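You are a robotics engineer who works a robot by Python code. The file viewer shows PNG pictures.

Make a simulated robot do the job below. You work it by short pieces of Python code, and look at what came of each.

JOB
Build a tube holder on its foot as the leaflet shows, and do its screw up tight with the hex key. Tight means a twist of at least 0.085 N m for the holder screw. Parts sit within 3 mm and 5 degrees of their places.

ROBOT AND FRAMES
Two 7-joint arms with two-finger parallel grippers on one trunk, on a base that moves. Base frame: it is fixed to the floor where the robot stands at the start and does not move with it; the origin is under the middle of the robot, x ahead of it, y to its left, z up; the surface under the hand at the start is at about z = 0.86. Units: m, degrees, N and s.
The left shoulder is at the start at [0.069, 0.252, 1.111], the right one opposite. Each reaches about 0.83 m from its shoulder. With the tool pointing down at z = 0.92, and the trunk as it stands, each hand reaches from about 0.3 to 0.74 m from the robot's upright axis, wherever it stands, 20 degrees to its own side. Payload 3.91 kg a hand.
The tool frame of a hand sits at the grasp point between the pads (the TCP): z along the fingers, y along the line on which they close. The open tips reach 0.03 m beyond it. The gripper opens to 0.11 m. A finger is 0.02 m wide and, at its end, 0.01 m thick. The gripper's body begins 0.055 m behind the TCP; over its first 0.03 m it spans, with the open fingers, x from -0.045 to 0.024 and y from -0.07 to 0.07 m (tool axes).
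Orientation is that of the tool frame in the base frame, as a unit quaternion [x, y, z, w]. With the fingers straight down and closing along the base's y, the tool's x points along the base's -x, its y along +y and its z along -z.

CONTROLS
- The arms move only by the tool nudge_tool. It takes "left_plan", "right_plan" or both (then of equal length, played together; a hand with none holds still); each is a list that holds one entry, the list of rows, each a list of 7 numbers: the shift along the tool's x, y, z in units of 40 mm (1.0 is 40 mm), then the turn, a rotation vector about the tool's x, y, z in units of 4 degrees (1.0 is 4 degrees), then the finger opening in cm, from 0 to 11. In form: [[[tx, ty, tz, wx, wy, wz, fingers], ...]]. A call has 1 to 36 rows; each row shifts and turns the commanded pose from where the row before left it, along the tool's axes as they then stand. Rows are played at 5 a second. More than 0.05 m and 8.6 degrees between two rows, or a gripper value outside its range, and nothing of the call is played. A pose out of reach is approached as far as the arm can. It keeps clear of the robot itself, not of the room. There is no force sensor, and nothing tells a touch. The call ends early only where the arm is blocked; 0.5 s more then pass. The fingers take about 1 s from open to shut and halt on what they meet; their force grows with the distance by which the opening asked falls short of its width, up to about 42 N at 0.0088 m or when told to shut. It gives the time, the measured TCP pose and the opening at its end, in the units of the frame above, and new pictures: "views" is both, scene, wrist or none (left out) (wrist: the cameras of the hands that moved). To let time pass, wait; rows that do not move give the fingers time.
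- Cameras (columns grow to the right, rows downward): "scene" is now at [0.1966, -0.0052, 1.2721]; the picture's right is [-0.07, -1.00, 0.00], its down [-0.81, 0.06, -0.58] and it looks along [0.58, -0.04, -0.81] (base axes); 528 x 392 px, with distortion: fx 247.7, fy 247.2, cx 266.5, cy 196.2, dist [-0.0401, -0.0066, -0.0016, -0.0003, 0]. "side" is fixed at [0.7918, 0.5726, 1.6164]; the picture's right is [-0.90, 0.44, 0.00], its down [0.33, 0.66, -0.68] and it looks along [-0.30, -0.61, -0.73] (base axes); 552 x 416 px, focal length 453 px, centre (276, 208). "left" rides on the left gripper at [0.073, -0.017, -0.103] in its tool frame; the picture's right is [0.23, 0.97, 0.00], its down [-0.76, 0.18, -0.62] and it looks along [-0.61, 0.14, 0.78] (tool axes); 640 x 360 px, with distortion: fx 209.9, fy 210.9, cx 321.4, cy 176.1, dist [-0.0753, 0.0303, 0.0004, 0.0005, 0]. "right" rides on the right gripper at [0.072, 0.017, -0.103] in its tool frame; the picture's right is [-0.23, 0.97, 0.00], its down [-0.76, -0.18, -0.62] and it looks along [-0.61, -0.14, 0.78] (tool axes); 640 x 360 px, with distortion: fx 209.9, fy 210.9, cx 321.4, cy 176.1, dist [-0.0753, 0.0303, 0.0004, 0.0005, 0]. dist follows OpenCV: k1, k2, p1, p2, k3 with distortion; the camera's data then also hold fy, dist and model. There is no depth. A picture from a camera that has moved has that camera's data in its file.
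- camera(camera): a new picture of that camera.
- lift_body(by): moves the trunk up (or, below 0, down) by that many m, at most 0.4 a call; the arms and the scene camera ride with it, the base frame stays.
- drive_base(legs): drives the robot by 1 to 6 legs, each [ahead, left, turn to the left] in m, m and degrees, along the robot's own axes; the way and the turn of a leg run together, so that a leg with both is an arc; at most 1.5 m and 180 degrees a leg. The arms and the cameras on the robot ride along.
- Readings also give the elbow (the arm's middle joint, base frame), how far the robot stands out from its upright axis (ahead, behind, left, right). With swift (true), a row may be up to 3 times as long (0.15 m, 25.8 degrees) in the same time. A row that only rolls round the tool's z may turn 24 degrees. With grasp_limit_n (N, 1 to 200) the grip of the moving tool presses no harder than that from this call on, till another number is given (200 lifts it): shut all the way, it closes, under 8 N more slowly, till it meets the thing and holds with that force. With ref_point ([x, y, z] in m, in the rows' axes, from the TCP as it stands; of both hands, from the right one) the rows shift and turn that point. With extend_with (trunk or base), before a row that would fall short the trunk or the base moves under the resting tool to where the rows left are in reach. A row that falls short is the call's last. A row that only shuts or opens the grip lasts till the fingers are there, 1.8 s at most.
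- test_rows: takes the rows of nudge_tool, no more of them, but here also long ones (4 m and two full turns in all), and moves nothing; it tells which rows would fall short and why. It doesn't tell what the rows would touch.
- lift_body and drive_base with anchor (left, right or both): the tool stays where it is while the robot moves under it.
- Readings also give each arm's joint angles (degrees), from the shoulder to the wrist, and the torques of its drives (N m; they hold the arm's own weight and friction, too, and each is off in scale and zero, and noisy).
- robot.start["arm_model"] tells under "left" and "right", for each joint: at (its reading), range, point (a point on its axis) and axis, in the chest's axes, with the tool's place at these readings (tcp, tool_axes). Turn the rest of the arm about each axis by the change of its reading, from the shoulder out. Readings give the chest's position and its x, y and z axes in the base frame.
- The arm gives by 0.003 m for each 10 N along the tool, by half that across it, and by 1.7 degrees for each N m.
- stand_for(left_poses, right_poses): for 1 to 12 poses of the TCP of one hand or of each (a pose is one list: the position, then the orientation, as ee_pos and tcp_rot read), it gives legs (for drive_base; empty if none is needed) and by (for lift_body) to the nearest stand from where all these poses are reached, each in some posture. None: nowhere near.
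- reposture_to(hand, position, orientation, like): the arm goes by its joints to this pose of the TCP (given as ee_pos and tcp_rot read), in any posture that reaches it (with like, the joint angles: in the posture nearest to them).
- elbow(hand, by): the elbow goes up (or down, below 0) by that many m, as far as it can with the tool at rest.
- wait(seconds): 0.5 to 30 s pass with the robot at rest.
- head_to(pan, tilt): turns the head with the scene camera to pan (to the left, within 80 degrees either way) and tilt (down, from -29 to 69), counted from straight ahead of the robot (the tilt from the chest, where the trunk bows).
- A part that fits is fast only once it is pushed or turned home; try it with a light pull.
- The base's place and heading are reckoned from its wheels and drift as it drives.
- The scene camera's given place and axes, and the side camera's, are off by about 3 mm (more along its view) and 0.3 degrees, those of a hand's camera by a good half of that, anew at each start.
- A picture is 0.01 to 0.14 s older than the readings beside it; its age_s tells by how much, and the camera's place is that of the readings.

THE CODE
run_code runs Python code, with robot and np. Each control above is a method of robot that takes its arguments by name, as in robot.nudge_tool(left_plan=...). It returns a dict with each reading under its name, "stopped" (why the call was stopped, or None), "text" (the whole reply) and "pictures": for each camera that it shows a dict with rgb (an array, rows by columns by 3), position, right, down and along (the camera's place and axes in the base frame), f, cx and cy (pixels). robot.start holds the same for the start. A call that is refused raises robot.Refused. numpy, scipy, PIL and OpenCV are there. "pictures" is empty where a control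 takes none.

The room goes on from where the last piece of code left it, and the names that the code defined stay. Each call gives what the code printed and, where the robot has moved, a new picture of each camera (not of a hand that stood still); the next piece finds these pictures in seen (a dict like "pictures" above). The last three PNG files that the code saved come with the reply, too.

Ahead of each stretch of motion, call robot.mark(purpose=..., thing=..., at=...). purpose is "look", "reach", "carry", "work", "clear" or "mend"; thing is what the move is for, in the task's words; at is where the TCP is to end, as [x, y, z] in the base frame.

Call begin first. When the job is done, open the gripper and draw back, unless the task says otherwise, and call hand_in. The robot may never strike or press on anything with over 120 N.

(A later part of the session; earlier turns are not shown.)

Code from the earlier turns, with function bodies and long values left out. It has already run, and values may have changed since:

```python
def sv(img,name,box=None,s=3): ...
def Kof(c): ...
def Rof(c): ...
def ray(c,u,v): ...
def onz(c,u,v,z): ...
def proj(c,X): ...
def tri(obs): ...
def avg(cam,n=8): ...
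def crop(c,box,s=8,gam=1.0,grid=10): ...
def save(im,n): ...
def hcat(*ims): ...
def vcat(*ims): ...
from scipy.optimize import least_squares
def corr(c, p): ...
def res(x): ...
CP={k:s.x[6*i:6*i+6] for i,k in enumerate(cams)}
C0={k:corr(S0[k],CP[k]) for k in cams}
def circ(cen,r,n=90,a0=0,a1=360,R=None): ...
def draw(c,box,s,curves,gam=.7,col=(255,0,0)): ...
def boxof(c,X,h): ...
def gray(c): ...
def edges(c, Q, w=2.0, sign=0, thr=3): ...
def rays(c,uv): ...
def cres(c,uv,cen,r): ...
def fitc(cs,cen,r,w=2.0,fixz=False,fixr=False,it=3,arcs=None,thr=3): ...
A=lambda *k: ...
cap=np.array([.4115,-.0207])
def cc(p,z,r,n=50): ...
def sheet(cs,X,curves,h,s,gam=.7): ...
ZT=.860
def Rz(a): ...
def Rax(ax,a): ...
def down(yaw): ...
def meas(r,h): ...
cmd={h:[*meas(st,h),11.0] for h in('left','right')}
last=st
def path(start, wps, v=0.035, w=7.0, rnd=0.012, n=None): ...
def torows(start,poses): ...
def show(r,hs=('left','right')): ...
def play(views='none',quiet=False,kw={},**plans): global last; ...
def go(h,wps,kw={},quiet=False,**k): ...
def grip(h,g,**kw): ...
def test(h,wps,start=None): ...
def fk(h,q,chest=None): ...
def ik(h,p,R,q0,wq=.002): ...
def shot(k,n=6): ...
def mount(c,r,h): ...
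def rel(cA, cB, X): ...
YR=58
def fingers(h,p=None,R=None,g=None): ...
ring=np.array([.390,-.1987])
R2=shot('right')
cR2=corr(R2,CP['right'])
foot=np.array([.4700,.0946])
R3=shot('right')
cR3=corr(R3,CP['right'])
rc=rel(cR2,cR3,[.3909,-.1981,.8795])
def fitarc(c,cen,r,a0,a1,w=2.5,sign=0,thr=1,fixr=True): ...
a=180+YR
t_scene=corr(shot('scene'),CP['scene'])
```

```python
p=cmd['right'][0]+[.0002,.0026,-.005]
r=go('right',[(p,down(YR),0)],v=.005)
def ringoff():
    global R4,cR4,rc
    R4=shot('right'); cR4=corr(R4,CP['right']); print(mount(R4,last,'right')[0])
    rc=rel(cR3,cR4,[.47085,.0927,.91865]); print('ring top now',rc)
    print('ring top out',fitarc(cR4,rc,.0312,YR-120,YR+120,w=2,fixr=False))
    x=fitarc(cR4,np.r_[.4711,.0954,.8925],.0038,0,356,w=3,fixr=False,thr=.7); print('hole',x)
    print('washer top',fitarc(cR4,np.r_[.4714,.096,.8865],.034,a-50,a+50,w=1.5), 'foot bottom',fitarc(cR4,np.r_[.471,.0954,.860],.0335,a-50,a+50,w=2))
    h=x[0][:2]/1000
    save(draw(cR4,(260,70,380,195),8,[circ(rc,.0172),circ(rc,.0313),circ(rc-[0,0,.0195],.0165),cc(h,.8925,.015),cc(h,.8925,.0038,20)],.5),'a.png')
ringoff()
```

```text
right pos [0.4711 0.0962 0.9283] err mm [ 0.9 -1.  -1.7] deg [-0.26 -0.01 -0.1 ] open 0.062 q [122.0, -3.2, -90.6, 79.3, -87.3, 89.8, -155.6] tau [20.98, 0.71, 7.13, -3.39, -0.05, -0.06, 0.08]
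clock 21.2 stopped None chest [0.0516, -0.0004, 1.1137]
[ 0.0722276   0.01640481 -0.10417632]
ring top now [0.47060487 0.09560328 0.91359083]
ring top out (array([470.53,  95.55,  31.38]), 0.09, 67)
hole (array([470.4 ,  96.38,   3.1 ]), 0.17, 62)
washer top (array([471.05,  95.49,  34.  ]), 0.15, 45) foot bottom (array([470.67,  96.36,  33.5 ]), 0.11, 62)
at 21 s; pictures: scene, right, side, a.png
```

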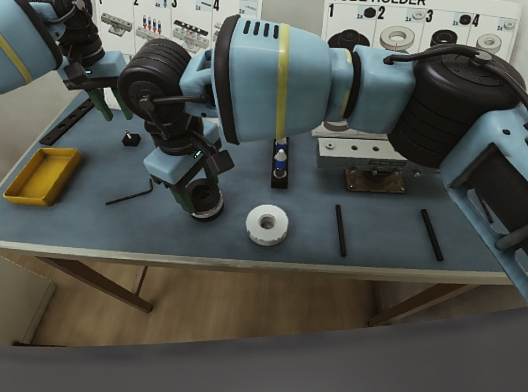

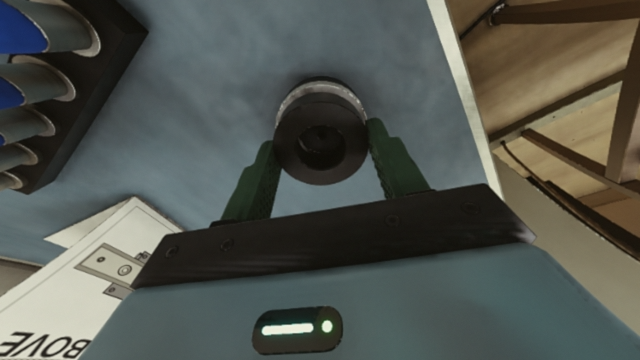

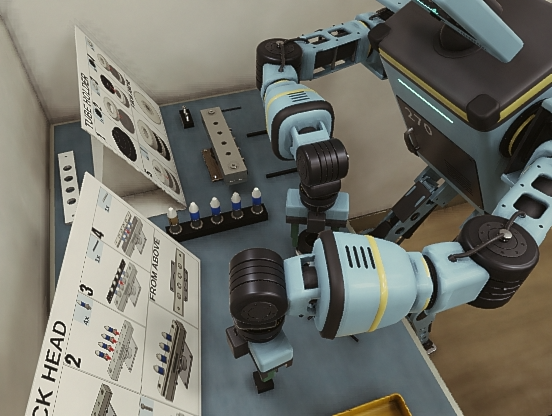

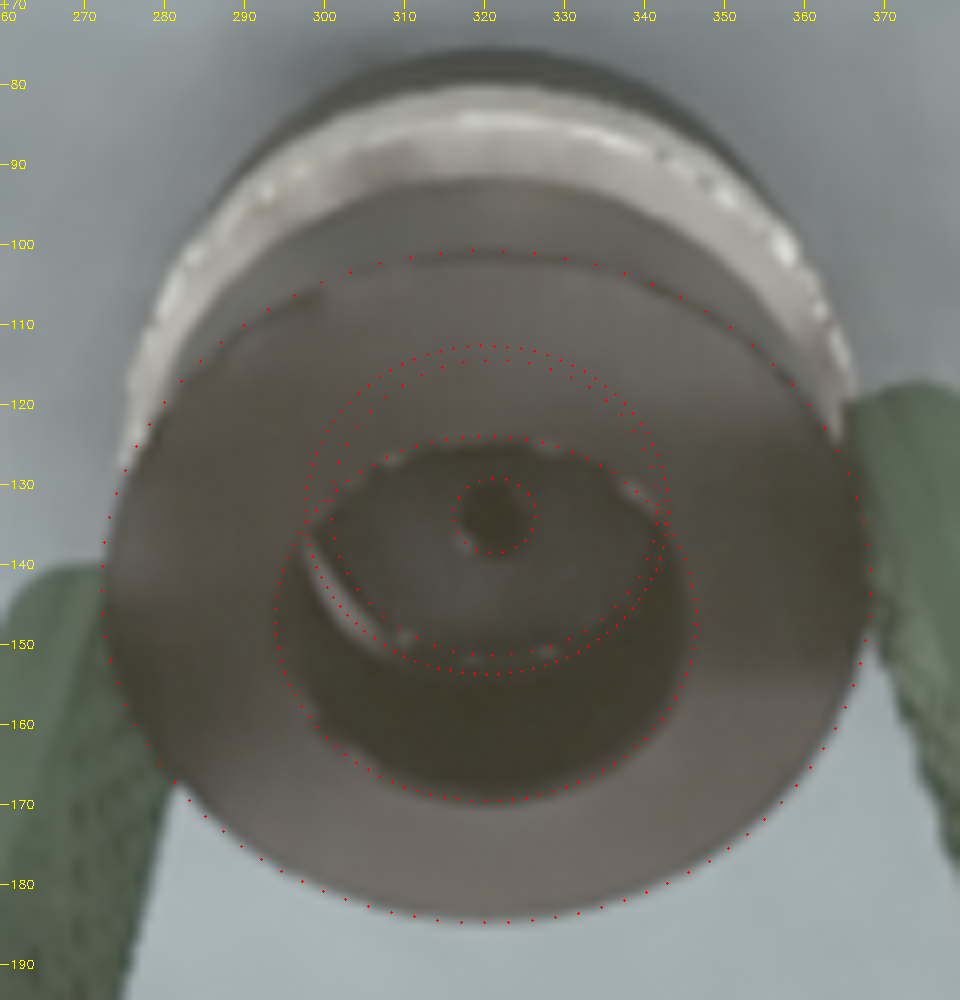

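```python
p=cmd['right'][0]+[0,.0006,0]
r=play(right=[[p+[0,0,-d],down(YR),0] for d in(.001,.003,.006,.008,.0095)])
ringoff()
```

```text
right pos [0.4697 0.0985 0.9245] err mm [-0.5  0.7  4. ] deg [-0.06  0.1   0.15] open 0.062 q [121.4, -3.3, -90.9, 79.2, -87.7, 89.4, -155.6] tau [17.07, 1.52, 4.93, -3.25, 0.0, -0.24, 0.03]
clock 22.4 stopped None chest [0.0513, -0.0005, 1.1138]
[ 0.07342064  0.01605312 -0.10085627]
ring top now [0.46890017 0.09629927 0.90630028]
ring top out (array([468.8 ,  96.25,  31.39]), 0.09, 67)
hole (array([468.93,  96.26,   3.57]), 0.12, 70)
washer top (array([470.11,  96.43,  34.  ]), 0.1, 45) foot bottom (array([469.28,  95.78,  33.5 ]), 0.07, 63)
at 22 s; pictures: scene, right, side, a.png
```

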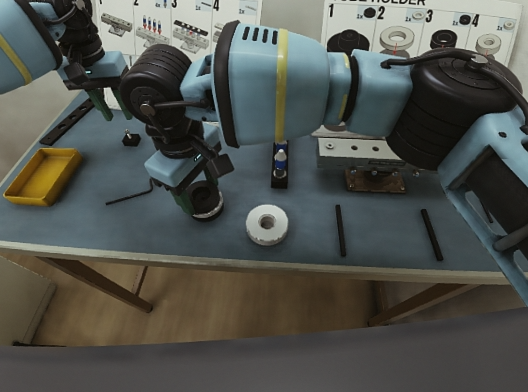

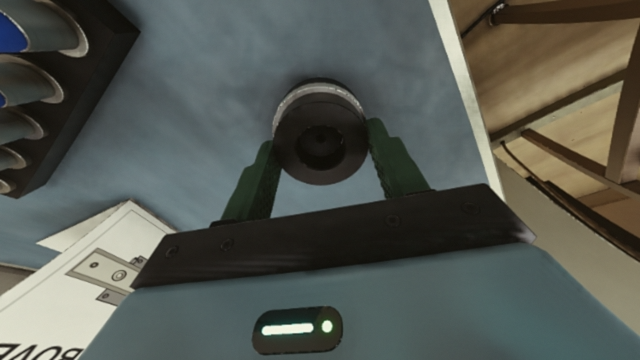

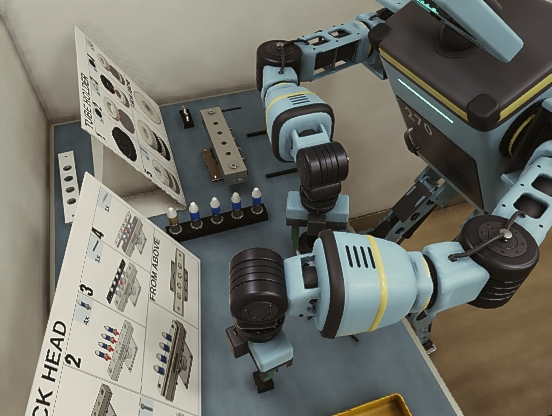

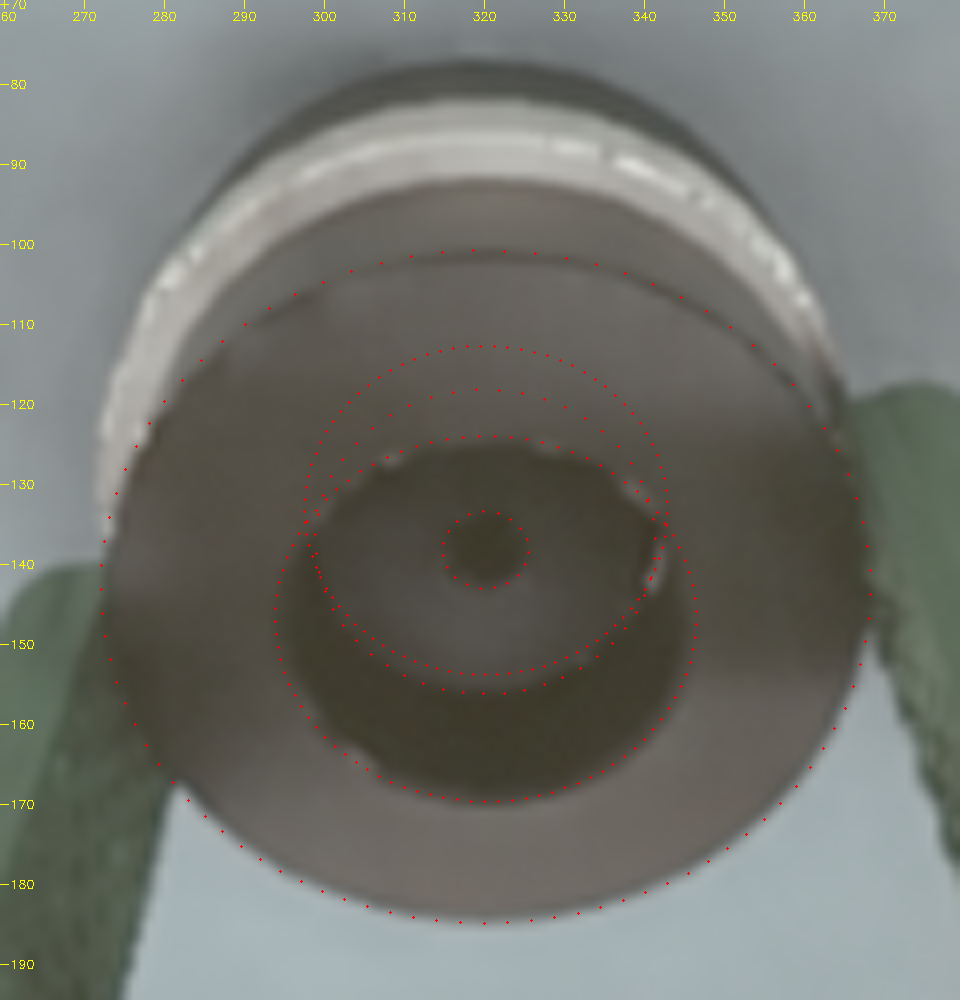

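```python
robot.mark(purpose='clear',thing='black ring',at=[*foot,.96])
r=grip('right',8.2)
robot.mark(purpose='reach',thing='white holder cap',at=[*cap,.905])
p=cmd['right'][0]; hv=cap+.045*np.array([.53,.848])
r=go('right',[(p+[0,0,.04],down(YR),8.6),([*hv,.945],down(YR),9.2)],v=.03)
R5=shot('right',12); cR5=corr(R5,CP['right']); print(mount(R5,last,'right')[0])
print(fitc([cR5],np.r_[cap,.890],.037,fixz=True,w=4))
t_scene=corr(shot('scene'),CP['scene'])
save(crop(cR5,boxof(cR5,[*cap,.885],30),16,1.),'a.png')
save(draw(t_scene,(175,165,235,230),12,[cc(foot,.906,.0313),cc(foot,.886,.0313),cc(foot,.886,.0345),cc(foot,.860,.034)],.6),'b.png')
```

```text
right pos [0.4701 0.098  0.9196] err mm [-0.1  0.2 -0.9] deg [-0.16  0.04  0.15] open 0.0819 q [121.2, -3.2, -91.1, 79.3, -87.9, 89.1, -155.6] tau [20.73, 0.88, 6.63, -2.64, -0.15, -0.07, 0.16]
clock 23.0 stopped None chest [0.0516, -0.0003, 1.1137]
right pos [0.4362 0.0194 0.9433] err mm [ 0.9  1.9 -1.7] deg [-0.11  0.2   0.15] open 0.0916 q [122.3, 11.5, -89.5, 100.2, -86.4, 90.6, -149.3] tau [19.16, 1.35, 7.59, -2.95, 0.05, -0.02, 0.1]
clock 24.8 stopped None chest [0.0524, 0.0004, 1.1188]
[ 0.0738514   0.01541462 -0.1032127 ]
(array([411.64836689, -19.34977691, 890.00000048,  37.21610279]), 0.05617254793139487, [79])
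at 25 s; pictures: scene, right, side, a.png, b.png
```

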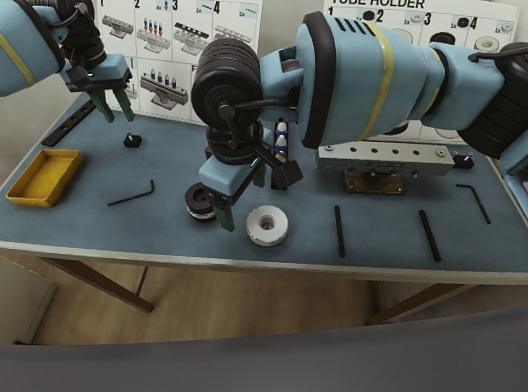

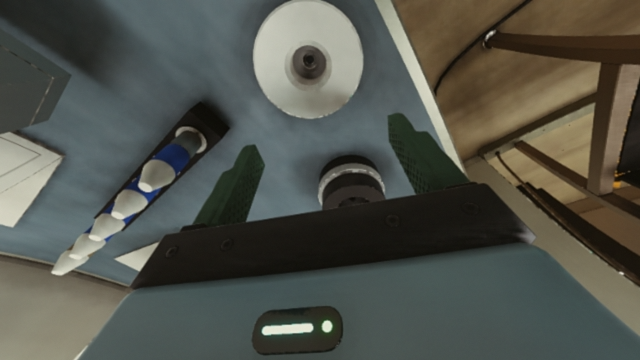

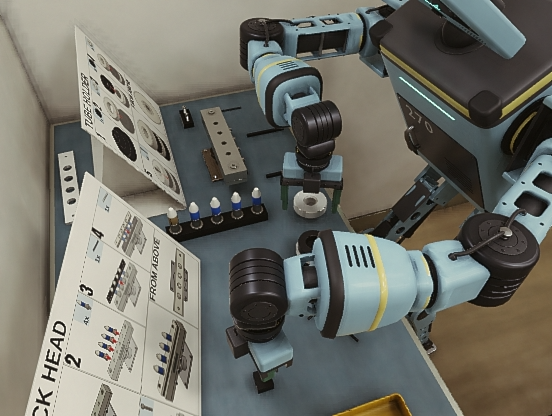

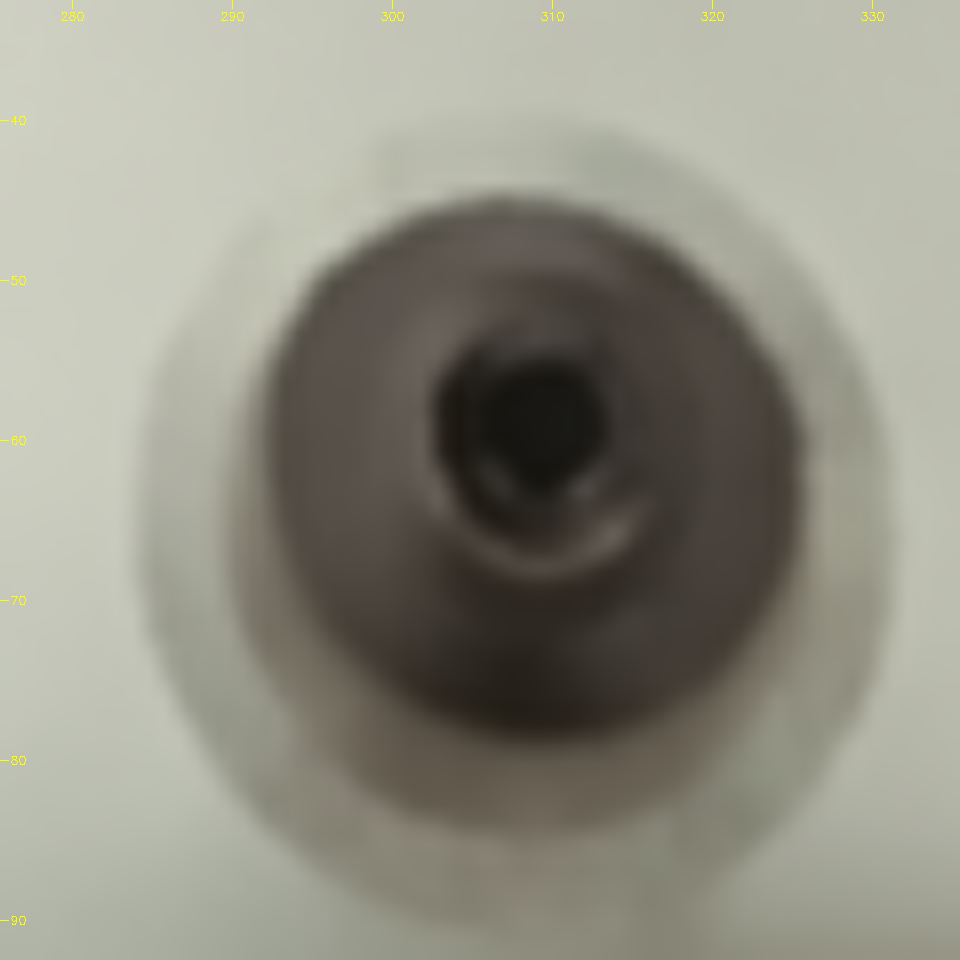

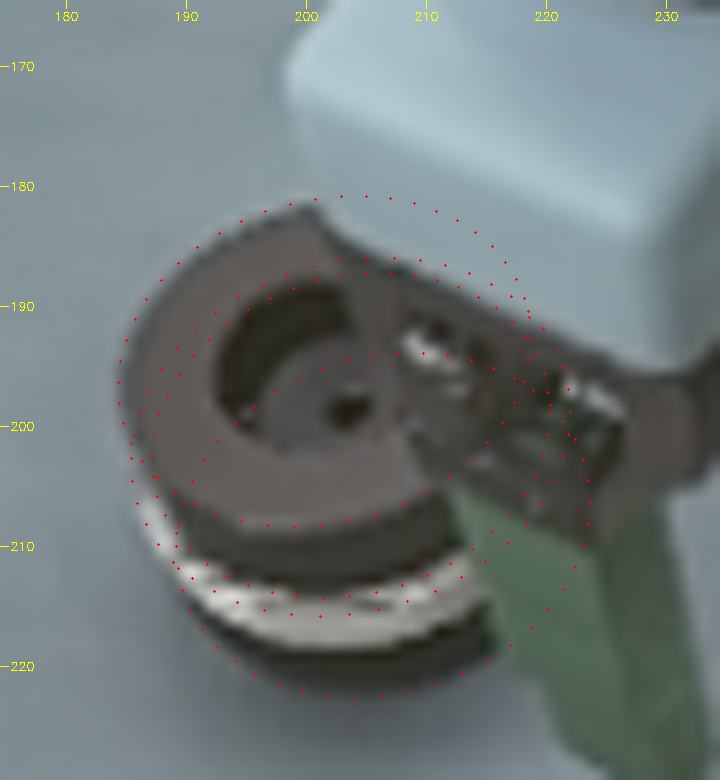

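```python
ax=np.array([.41165,-.01935])
def fitzr(c,ax,z,r,a0=0,a1=356,w=1.5,thr=.7,sign=0):
    x=np.array([z,r])*1000.
    for _ in range(3):
        E=edges(c,circ([*ax,x[0]/1000],x[1]/1000,70,a0,a1),w,sign,thr)
        s=least_squares(lambda y:cres(c,E,np.r_[ax,y[0]/1000],y[1]/1000)*1000,x,loss='cauchy',f_scale=.3); x=s.x
    return x.round(2),round(float(np.median(np.abs(s.fun))),2),len(E)
for n,uv in dict(hole=(309.4,58.7),cb=(309.3,60.2),floorfar=(309.5,78.8)).items():
    print(n,[ (z,((onz(cR5,*uv,z)[:2]-ax)*1000).round(1)) for z in(.86,.865,.87,.875)])
print('cham out',fitzr(cR5,ax,.890,.0152,YR-120,YR+120))
print('cham in',fitzr(cR5,ax,.887,.012,YR-100,YR+100))
print('floor',fitzr(cR5,ax,.872,.012,YR-80,YR+80))
print('cbore',fitzr(cR5,ax,.868,.0055))
print('hole',fitzr(cR5,ax,.863,.0033))
cv=[cc(ax,.890,.0152),cc(ax,.887,.012),cc(ax,.872,.012),cc(ax,.868,.0055,30),cc(ax,.863,.0033,20)]
save(hcat(draw(cR5,boxof(cR5,[*cap,.885],28),14,cv,.6),draw(C0['scene'],(255,212,279,236),24,[cc(cap,.890,.0152),cc(cap,.887,.012),cc(cap,.872,.012),cc(cap,.868,.0055,30),cc(cap,.863,.0033,20)],.8)),'a.png')
save(draw(C0['left'],(75,0,125,40),18,[cc(cap,.890,.0152),cc(cap,.887,.012),cc(cap,.872,.012),cc(cap,.868,.0055,30),cc(cap,.863,.0033,20)],.8),'b.png')
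```

```text
hole [(0.86, array([-0. , -0.3])), (0.865, array([-0.7, -0.7])), (0.87, array([-1.4, -1. ])), (0.875, array([-2.1, -1.4]))]
cb [(0.86, array([0.9, 0.4])), (0.865, array([0.1, 0. ])), (0.87, array([-0.6, -0.4])), (0.875, array([-1.4, -0.8]))]
floorfar [(0.86, array([11.1, 10.2])), (0.865, array([10.1,  9.6])), (0.87, array([9.1, 8.9])), (0.875, array([8.1, 8.2]))]
cham out (array([891.27,  16.02]), 0.04, 68)
cham in (array([889.24,  12.36]), 0.09, 63)
floor (array([869.42,  13.06]), 0.12, 70)
cbore (array([869.  ,   5.51]), 0.16, 41)
hole (array([859.85,   2.96]), 0.05, 70)
at 25 s; pictures: a.png, b.png
```

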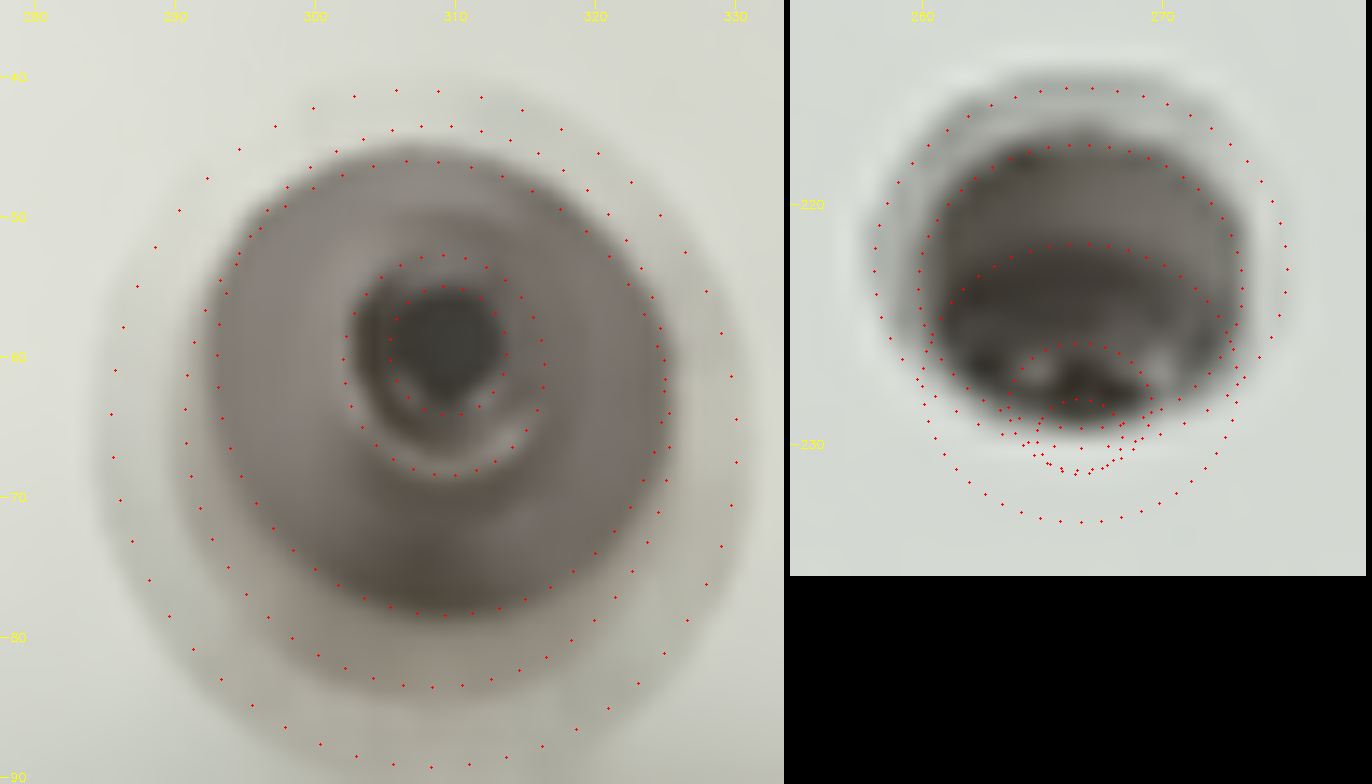

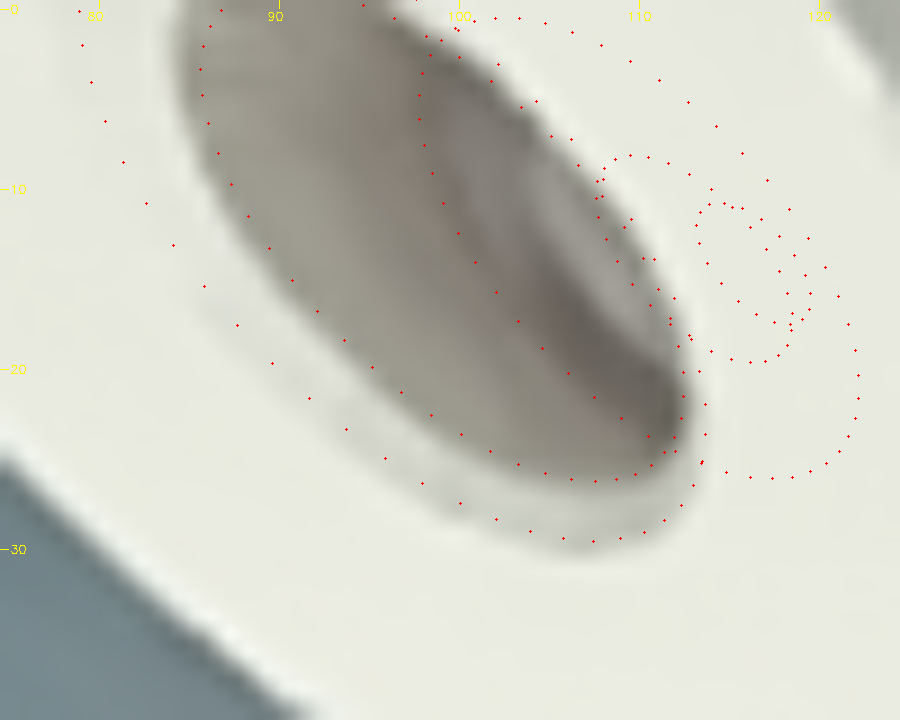

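```python
cap=np.array([.4113,-.0205])
r=go('right',[([cap[0]+.003,cap[1]+.005,.928],down(YR),9.2),([cap[0]-.0003,cap[1]-.0005,.904],down(YR),9.0)],v=.022,rnd=.006)
r=grip('right',0,grasp_limit_n=25)
R6=shot('right'); cR6=corr(R6,CP['right']); print(mount(R6,last,'right')[0])
for z in (.890,.8915): print(fitc([cR6],np.r_[cap+[0,.001],z],.0372,fixz=True,w=3))
save(draw(cR6,(240,70,400,210),6,[cc(cap,.890,.0372),cc(cap,.871,.0372),cc(cap,.887,.0125)],.9),'a.png')
```

```text
right pos [ 0.411  -0.0213  0.9039] err mm [ 0.  -0.3 -0.1] deg [0.1  0.06 0.15] open 0.09 q [118.5, 18.6, -92.5, 110.8, -91.2, 87.6, -145.8] tau [18.56, 1.42, 7.08, -2.91, 0.0, -0.02, -0.01]
clock 26.4 stopped None chest [0.0524, 0.0005, 1.1188]
right pos [ 0.4111 -0.0213  0.9039] err mm [ 0.1 -0.3 -0.1] deg [0.   0.   0.15] open 0.0719 q [118.6, 18.6, -92.5, 110.8, -91.3, 87.6, -145.8] tau [18.76, 1.1, 7.31, -2.72, -0.01, -0.1, 0.02]
clock 27.6 stopped None chest [0.0524, 0.0005, 1.1188]
[ 0.07258786  0.01565641 -0.1025    ]
(array([413.5773075 , -19.17136993, 890.00000138,  37.66979993]), 0.09735643249254161, [86])
(array([412.88354446, -19.87458496, 891.50000138,  37.18123823]), 0.09634687263892008, [86])
at 28 s; pictures: scene, right, side, a.png
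```

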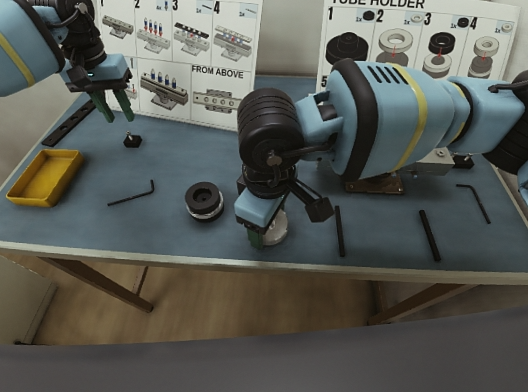

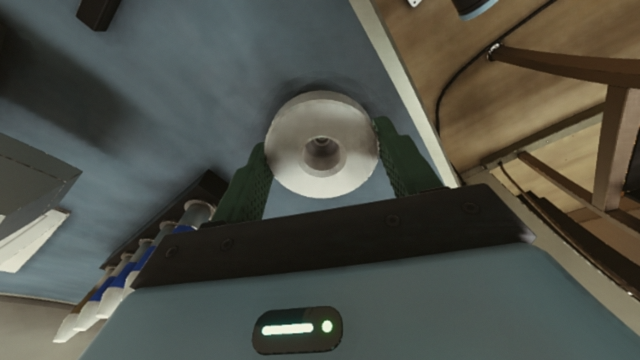

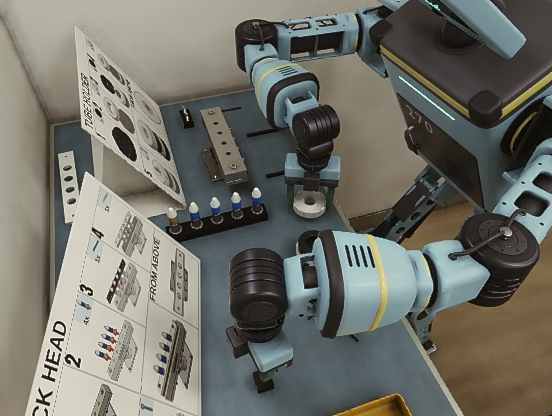

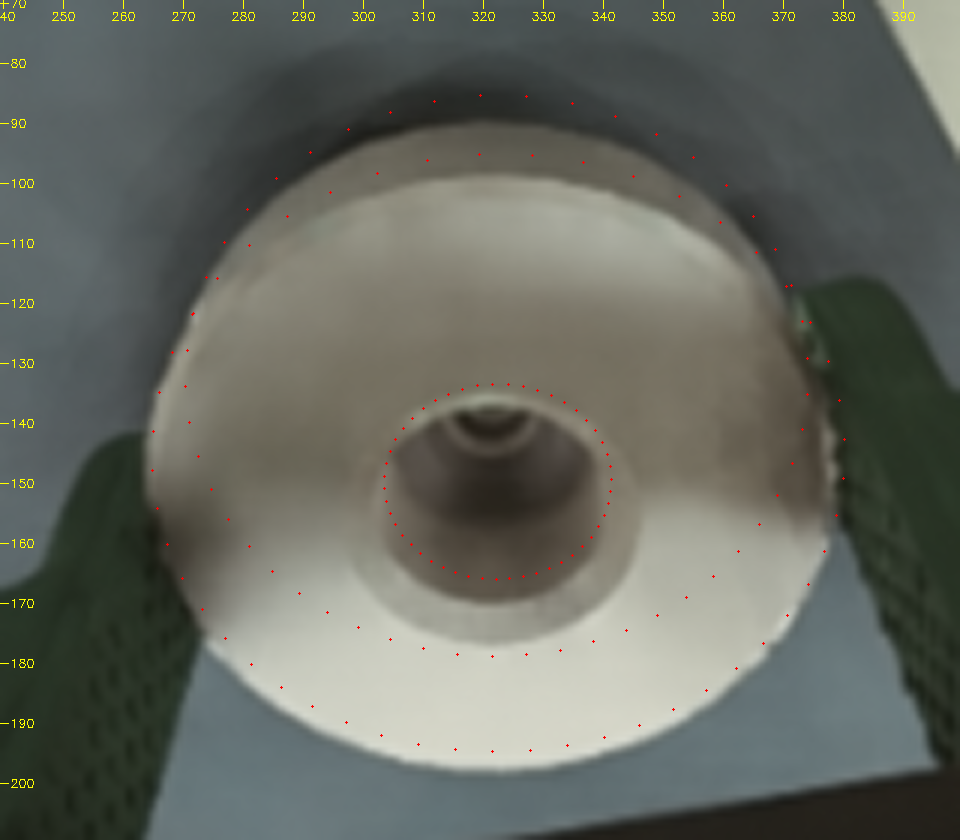

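```python
robot.mark(purpose='carry',thing='white holder cap onto the ring',at=[*foot,.936])
tg=np.array([.4692,.0955])
r=go('right',[([cap[0]+.003,cap[1]+.006,.972],down(YR),0),([tg[0]-.006,tg[1]-.012,.975],down(YR),0),([*tg,.954],down(YR),0)],v=.03)
def capoff():
    global R7,cR7,kc
    R7=shot('right'); cR7=corr(R7,CP['right']); print(mount(R7,last,'right')[0])
    kc=rel(cR6,cR7,[.41288,-.01987,.8915]); print('cap top now',kc)
    print('cap top',fitc([cR7],kc,.0372,fixz=True,w=2))
    a=180+YR
    f=fitarc(cR7,np.r_[.4705,.0957,.860],.0335,a-45,a+45,w=3); print('foot bottom',f)
    print('washer bottom',fitarc(cR7,np.r_[f[0][:2]/1000,.877],.0343,a-45,a+45,w=1.5,sign=-1))
    print('ring bottom',fitarc(cR7,np.r_[f[0][:2]/1000,.8865],.031,a-35,a+35,w=1.5))
    h=f[0][:2]/1000
    ts=corr(shot('scene'),CP['scene']); globals()['t_scene']=ts
    save(hcat(draw(cR7,(255,65,385,205),7,[circ(kc,.0372),cc(h,.86,.0335),cc(h,.877,.0343),cc(h,.8865,.0343),cc(h,.8865,.031)],.7),draw(ts,(170,155,235,230),11,[circ(kc,.0372),cc(foot,.906,.0313),cc(foot,.86,.034)],.6)),'a.png')
capoff()
```

```text
right pos [0.4696 0.0954 0.9534] err mm [ 0.4 -0.1 -0.6] deg [0.04 0.16 0.15] open 0.0719 q [123.2, -2.8, -89.0, 79.5, -85.9, 91.4, -155.8] tau [20.39, 1.9, 6.77, -3.2, -0.12, -0.13, 0.08]
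clock 29.8 stopped None chest [0.0518, -0.0001, 1.1186]
[ 0.07294339  0.01600159 -0.10320029]
cap top now [0.47132225 0.0965372  0.94182193]
cap top (array([471.32210302,  96.56829343, 941.82192877,  37.20701298]), 0.07677639738473685, [79])
foot bottom (array([470.25,  96.1 ,  33.5 ]), 0.14, 56)
Traceback (most recent call last):
  File "code19", line 6, in fitarc
    s=least_squares(lambda y:np.r_[cres(c,E,np.r_[y[:2]/1000,cen[2]],y[2]/1000)*1000,(y[2]-r*1000)*100*fixr],x,loss='cauchy',f_scale=.3); x=s.x; w=max(1.2,w*.7)
  File "code19", line 6, in <lambda>
    s=least_squares(lambda y:np.r_[cres(c,E,np.r_[y[:2]/1000,cen[2]],y[2]/1000)*1000,(y[2]-r*1000)*100*fixr],x,loss='cauchy',f_scale=.3); x=s.x; w=max(1.2,w*.7)
                                   ~~~~^^^^^^^^^^^^^^^^^^^^^^^^^^^^^^^^^^^^^^^^
  File "code5", line 64, in cres
    d=rays(c,uv); o=c['position']; Q=o+d*((cen[2]-o[2])/d[:,2])[:,None]
  File "code5", line 61, in rays
    K,D=Kof(c); p=cv2.undistortPointsIter(np.array(uv,float).reshape(-1,1,2),K,D,None,None,(3,50,1e-9))[:,0]
                  ~~~~~~~~~~~~~~~~~~~~~~~^^^^^^^^^^^^^^^^^^^^^^^^^^^^^^^^^^^^^^^^^^^^^^^^^^^^^^^^^^^^^^
cv2.error: OpenCV(4.12.0) /io/opencv/modules/calib3d/src/undistort.dispatch.cpp:347: error: (-215:Assertion failed) CV_IS_MAT(_src) && CV_IS_MAT(_dst) && (_src->rows == 1 || _src->cols == 1) && (_dst->rows == 1 || _dst->cols == 1) && _src->cols + _src->rows - 1 == _dst->rows + _dst->cols - 1 && (CV_MAT_TYPE(_src->type) == CV_32FC2 || CV_MAT_TYPE(_src->type) == CV_64FC2) && (CV_MAT_TYPE(_dst->type) == CV_32FC2 || CV_MAT_TYPE(_dst->type) == CV_64FC2) in function 'cvUndistortPointsInternal'
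at 30 s; pictures: scene, right, side
```

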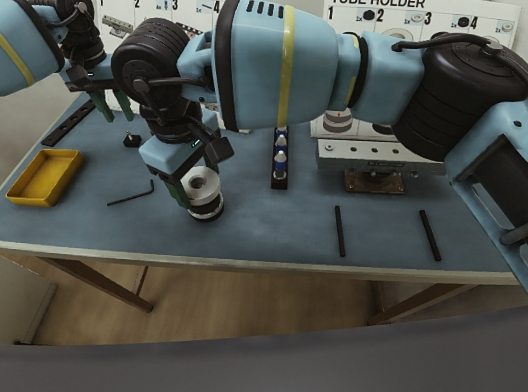

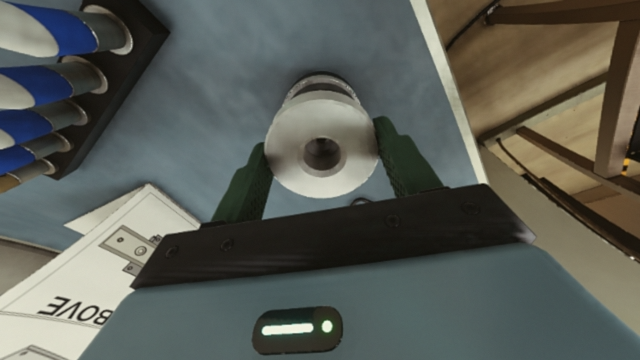

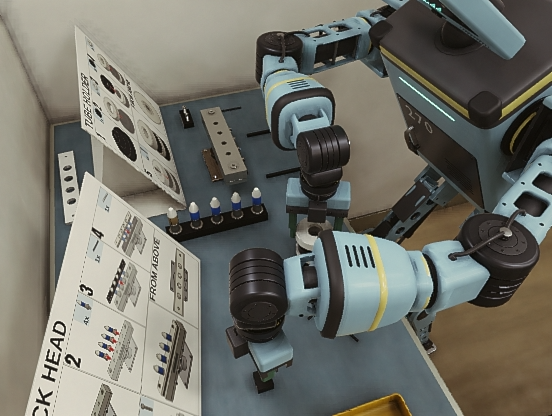

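```python
def capoff():
    global R7,cR7,kc,t_scene
    R7=shot('right'); cR7=corr(R7,CP['right']); print(mount(R7,last,'right')[0])
    kc=rel(cR6,cR7,[.41288,-.01987,.8915]); print('cap top now',kc)
    print('cap top',fitc([cR7],kc,.0372,fixz=True,w=2))
    a=180+YR
    f=fitarc(cR7,np.r_[.4705,.0957,.860],.0335,a-45,a+45,w=3); print('foot bottom',f)
    h=f[0][:2]/1000
    for n,z,rr in(('washer bottom',.877,.0343),('ring bottom',.8865,.031)):
        try: print(n,fitarc(cR7,np.r_[h,z],rr,a-40,a+40,w=1.5))
        except Exception as e: print(n,'no fit')
    t_scene=corr(shot('scene'),CP['scene'])
    save(hcat(draw(cR7,(255,65,385,205),7,[circ(kc,.0372),cc(h,.86,.0335),cc(h,.877,.0343),cc(h,.8865,.0343),cc(h,.8865,.031)],.7),draw(t_scene,(170,155,235,230),11,[circ(kc,.0372),cc(foot,.906,.0313),cc(foot,.86,.034)],.6)),'a.png')
capoff()
a=180+YR
for n,z,rr in(('washer bottom',.877,.0343),('ring bottom',.8865,.031)): print('when centred',n,fitarc(cR4,np.r_[.4692,.096,z],rr,a-40,a+40,w=1.5))
```

```text
[ 0.07294339  0.01600159 -0.10320029]
cap top now [0.47132225 0.0965372  0.94182193]
cap top (array([471.31808854,  96.57081406, 941.82192877,  37.20864242]), 0.07521429689996001, [79])
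foot bottom (array([470.25,  96.1 ,  33.5 ]), 0.14, 56)
washer bottom (array([470.89,  95.77,  34.3 ]), 0.07, 70)
ring bottom (array([470.57,  96.16,  31.  ]), 0.05, 68)
when centred washer bottom (array([469.47,  96.1 ,  34.3 ]), 0.06, 70)
when centred ring bottom (array([469.16,  96.46,  31.  ]), 0.05, 70)
at 30 s; pictures: a.png
```

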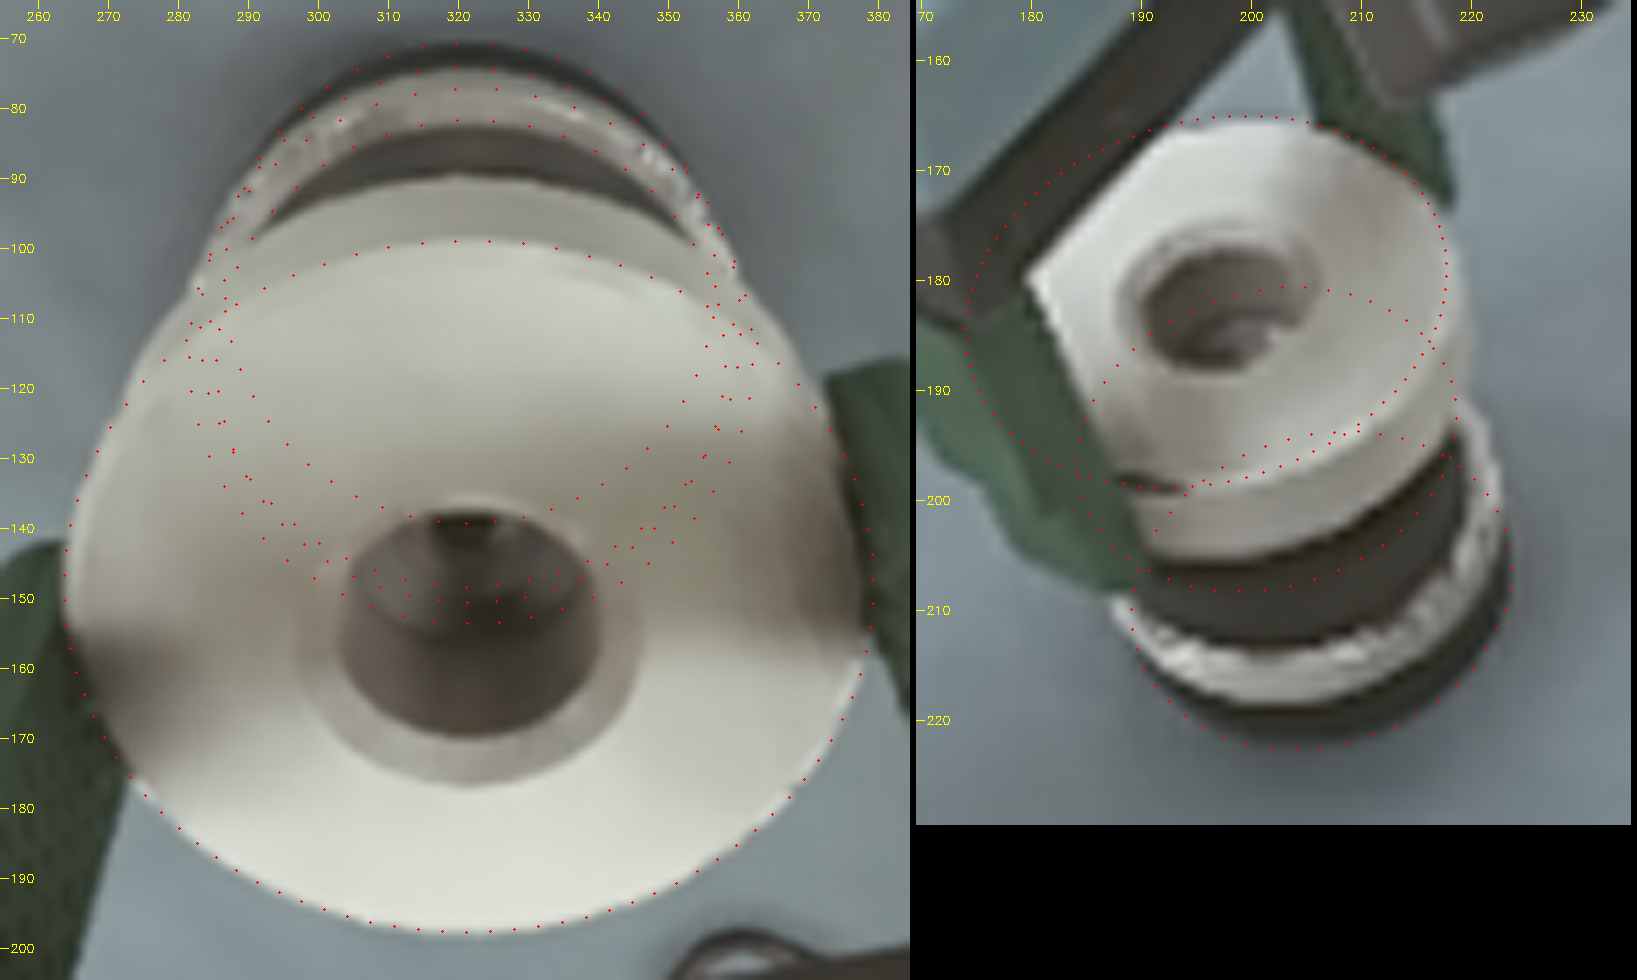

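```python
p=cmd['right'][0]+[-.0009,-.0005,0]
r=play(right=[[p+[0,0,-d],down(YR),0] for d in(.001,.003,.006,.008)])
capoff()
```

```text
right pos [0.4702 0.0941 0.946 ] err mm [ 1.9 -0.9  0. ] deg [-0.06  0.1   0.15] open 0.0719 q [122.6, -2.5, -89.5, 80.0, -86.5, 90.8, -155.5] tau [19.83, 2.03, 6.79, -3.26, -0.09, -0.07, 0.05]
clock 31.1 stopped None chest [0.0518, -0.0001, 1.1186]
[ 0.07339814  0.0177191  -0.10275469]
cap top now [0.47015654 0.09585122 0.93399698]
cap top (array([470.17366247,  95.85519613, 933.99697645,  37.20211854]), 0.07867462652412158, [78])
foot bottom (array([469.98,  96.16,  33.5 ]), 0.07, 55)
washer bottom (array([470.4 ,  96.08,  34.3 ]), 0.05, 70)
ring bottom (array([469.84,  96.76,  31.  ]), 0.07, 52)
at 31 s; pictures: scene, right, side, a.png
```

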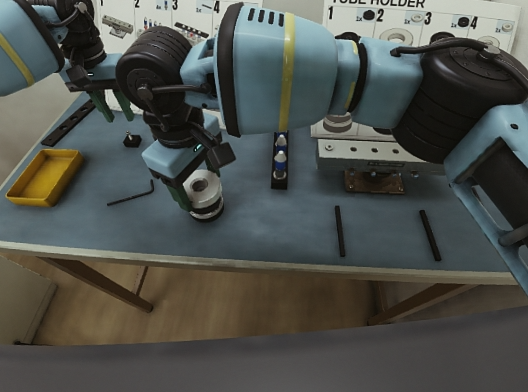

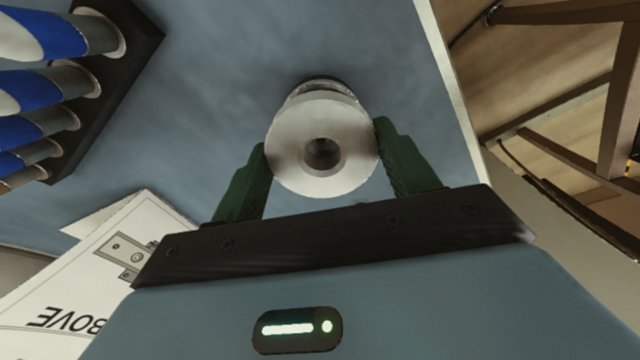

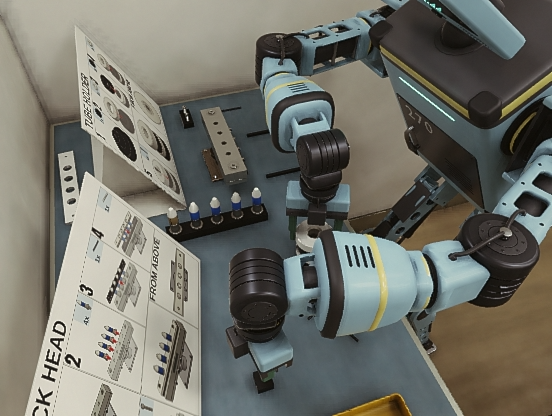

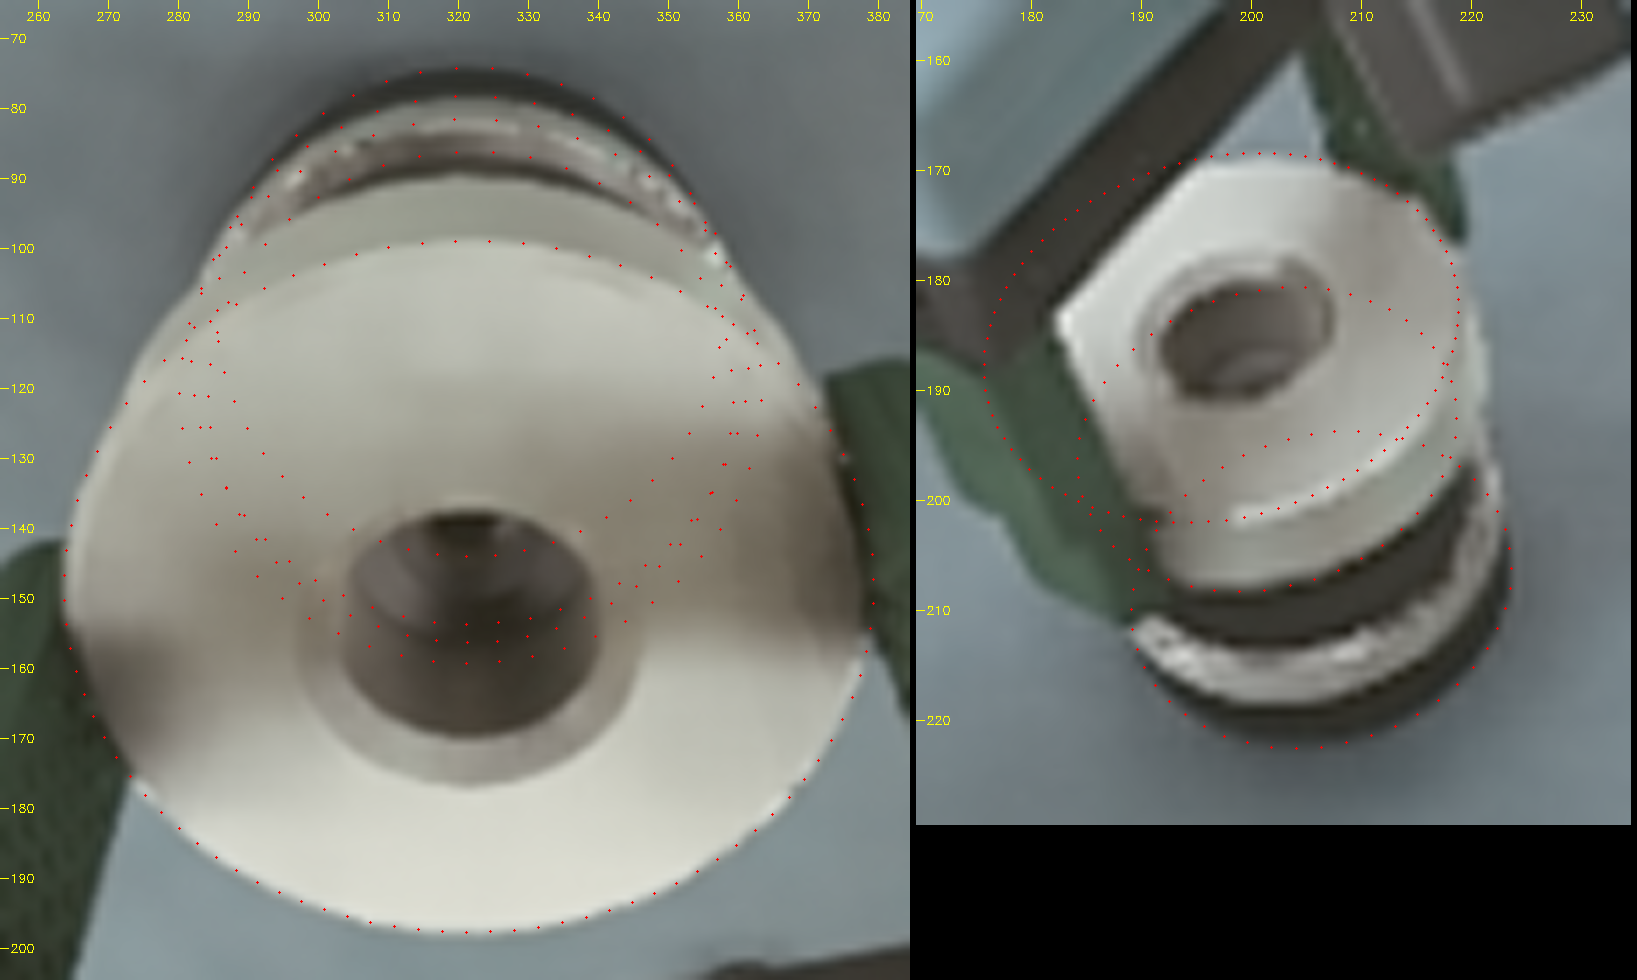

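```python
p=cmd['right'][0]+[-.0002,.0003,0]
r=play(right=[[p+[0,0,-d],down(YR),0] for d in(.002,.005,.008,.0105)])
capoff()
```

```text
right pos [0.4685 0.0948 0.9359] err mm [ 0.4 -0.5  0.4] deg [0.   0.   0.15] open 0.0719 q [121.7, -2.7, -90.2, 79.9, -87.3, 90.0, -155.4] tau [18.15, 0.71, 6.12, -3.43, -0.21, -0.29, 0.08]
clock 32.1 stopped None chest [0.0517, -0.0001, 1.1186]
[ 0.0719225   0.01477476 -0.1039    ]
cap top now [0.47161995 0.0961589  0.92493021]
cap top (array([471.63356998,  96.17722639, 924.93020933,  37.19827125]), 0.07427018022138424, [78])
foot bottom (array([471.62,  95.54,  33.5 ]), 0.15, 61)
washer bottom (array([472.14,  95.42,  34.3 ]), 0.07, 70)
ring bottom (array([472.55,  95.37,  31.  ]), 0.2, 49)
at 32 s; pictures: scene, right, side, a.png
```

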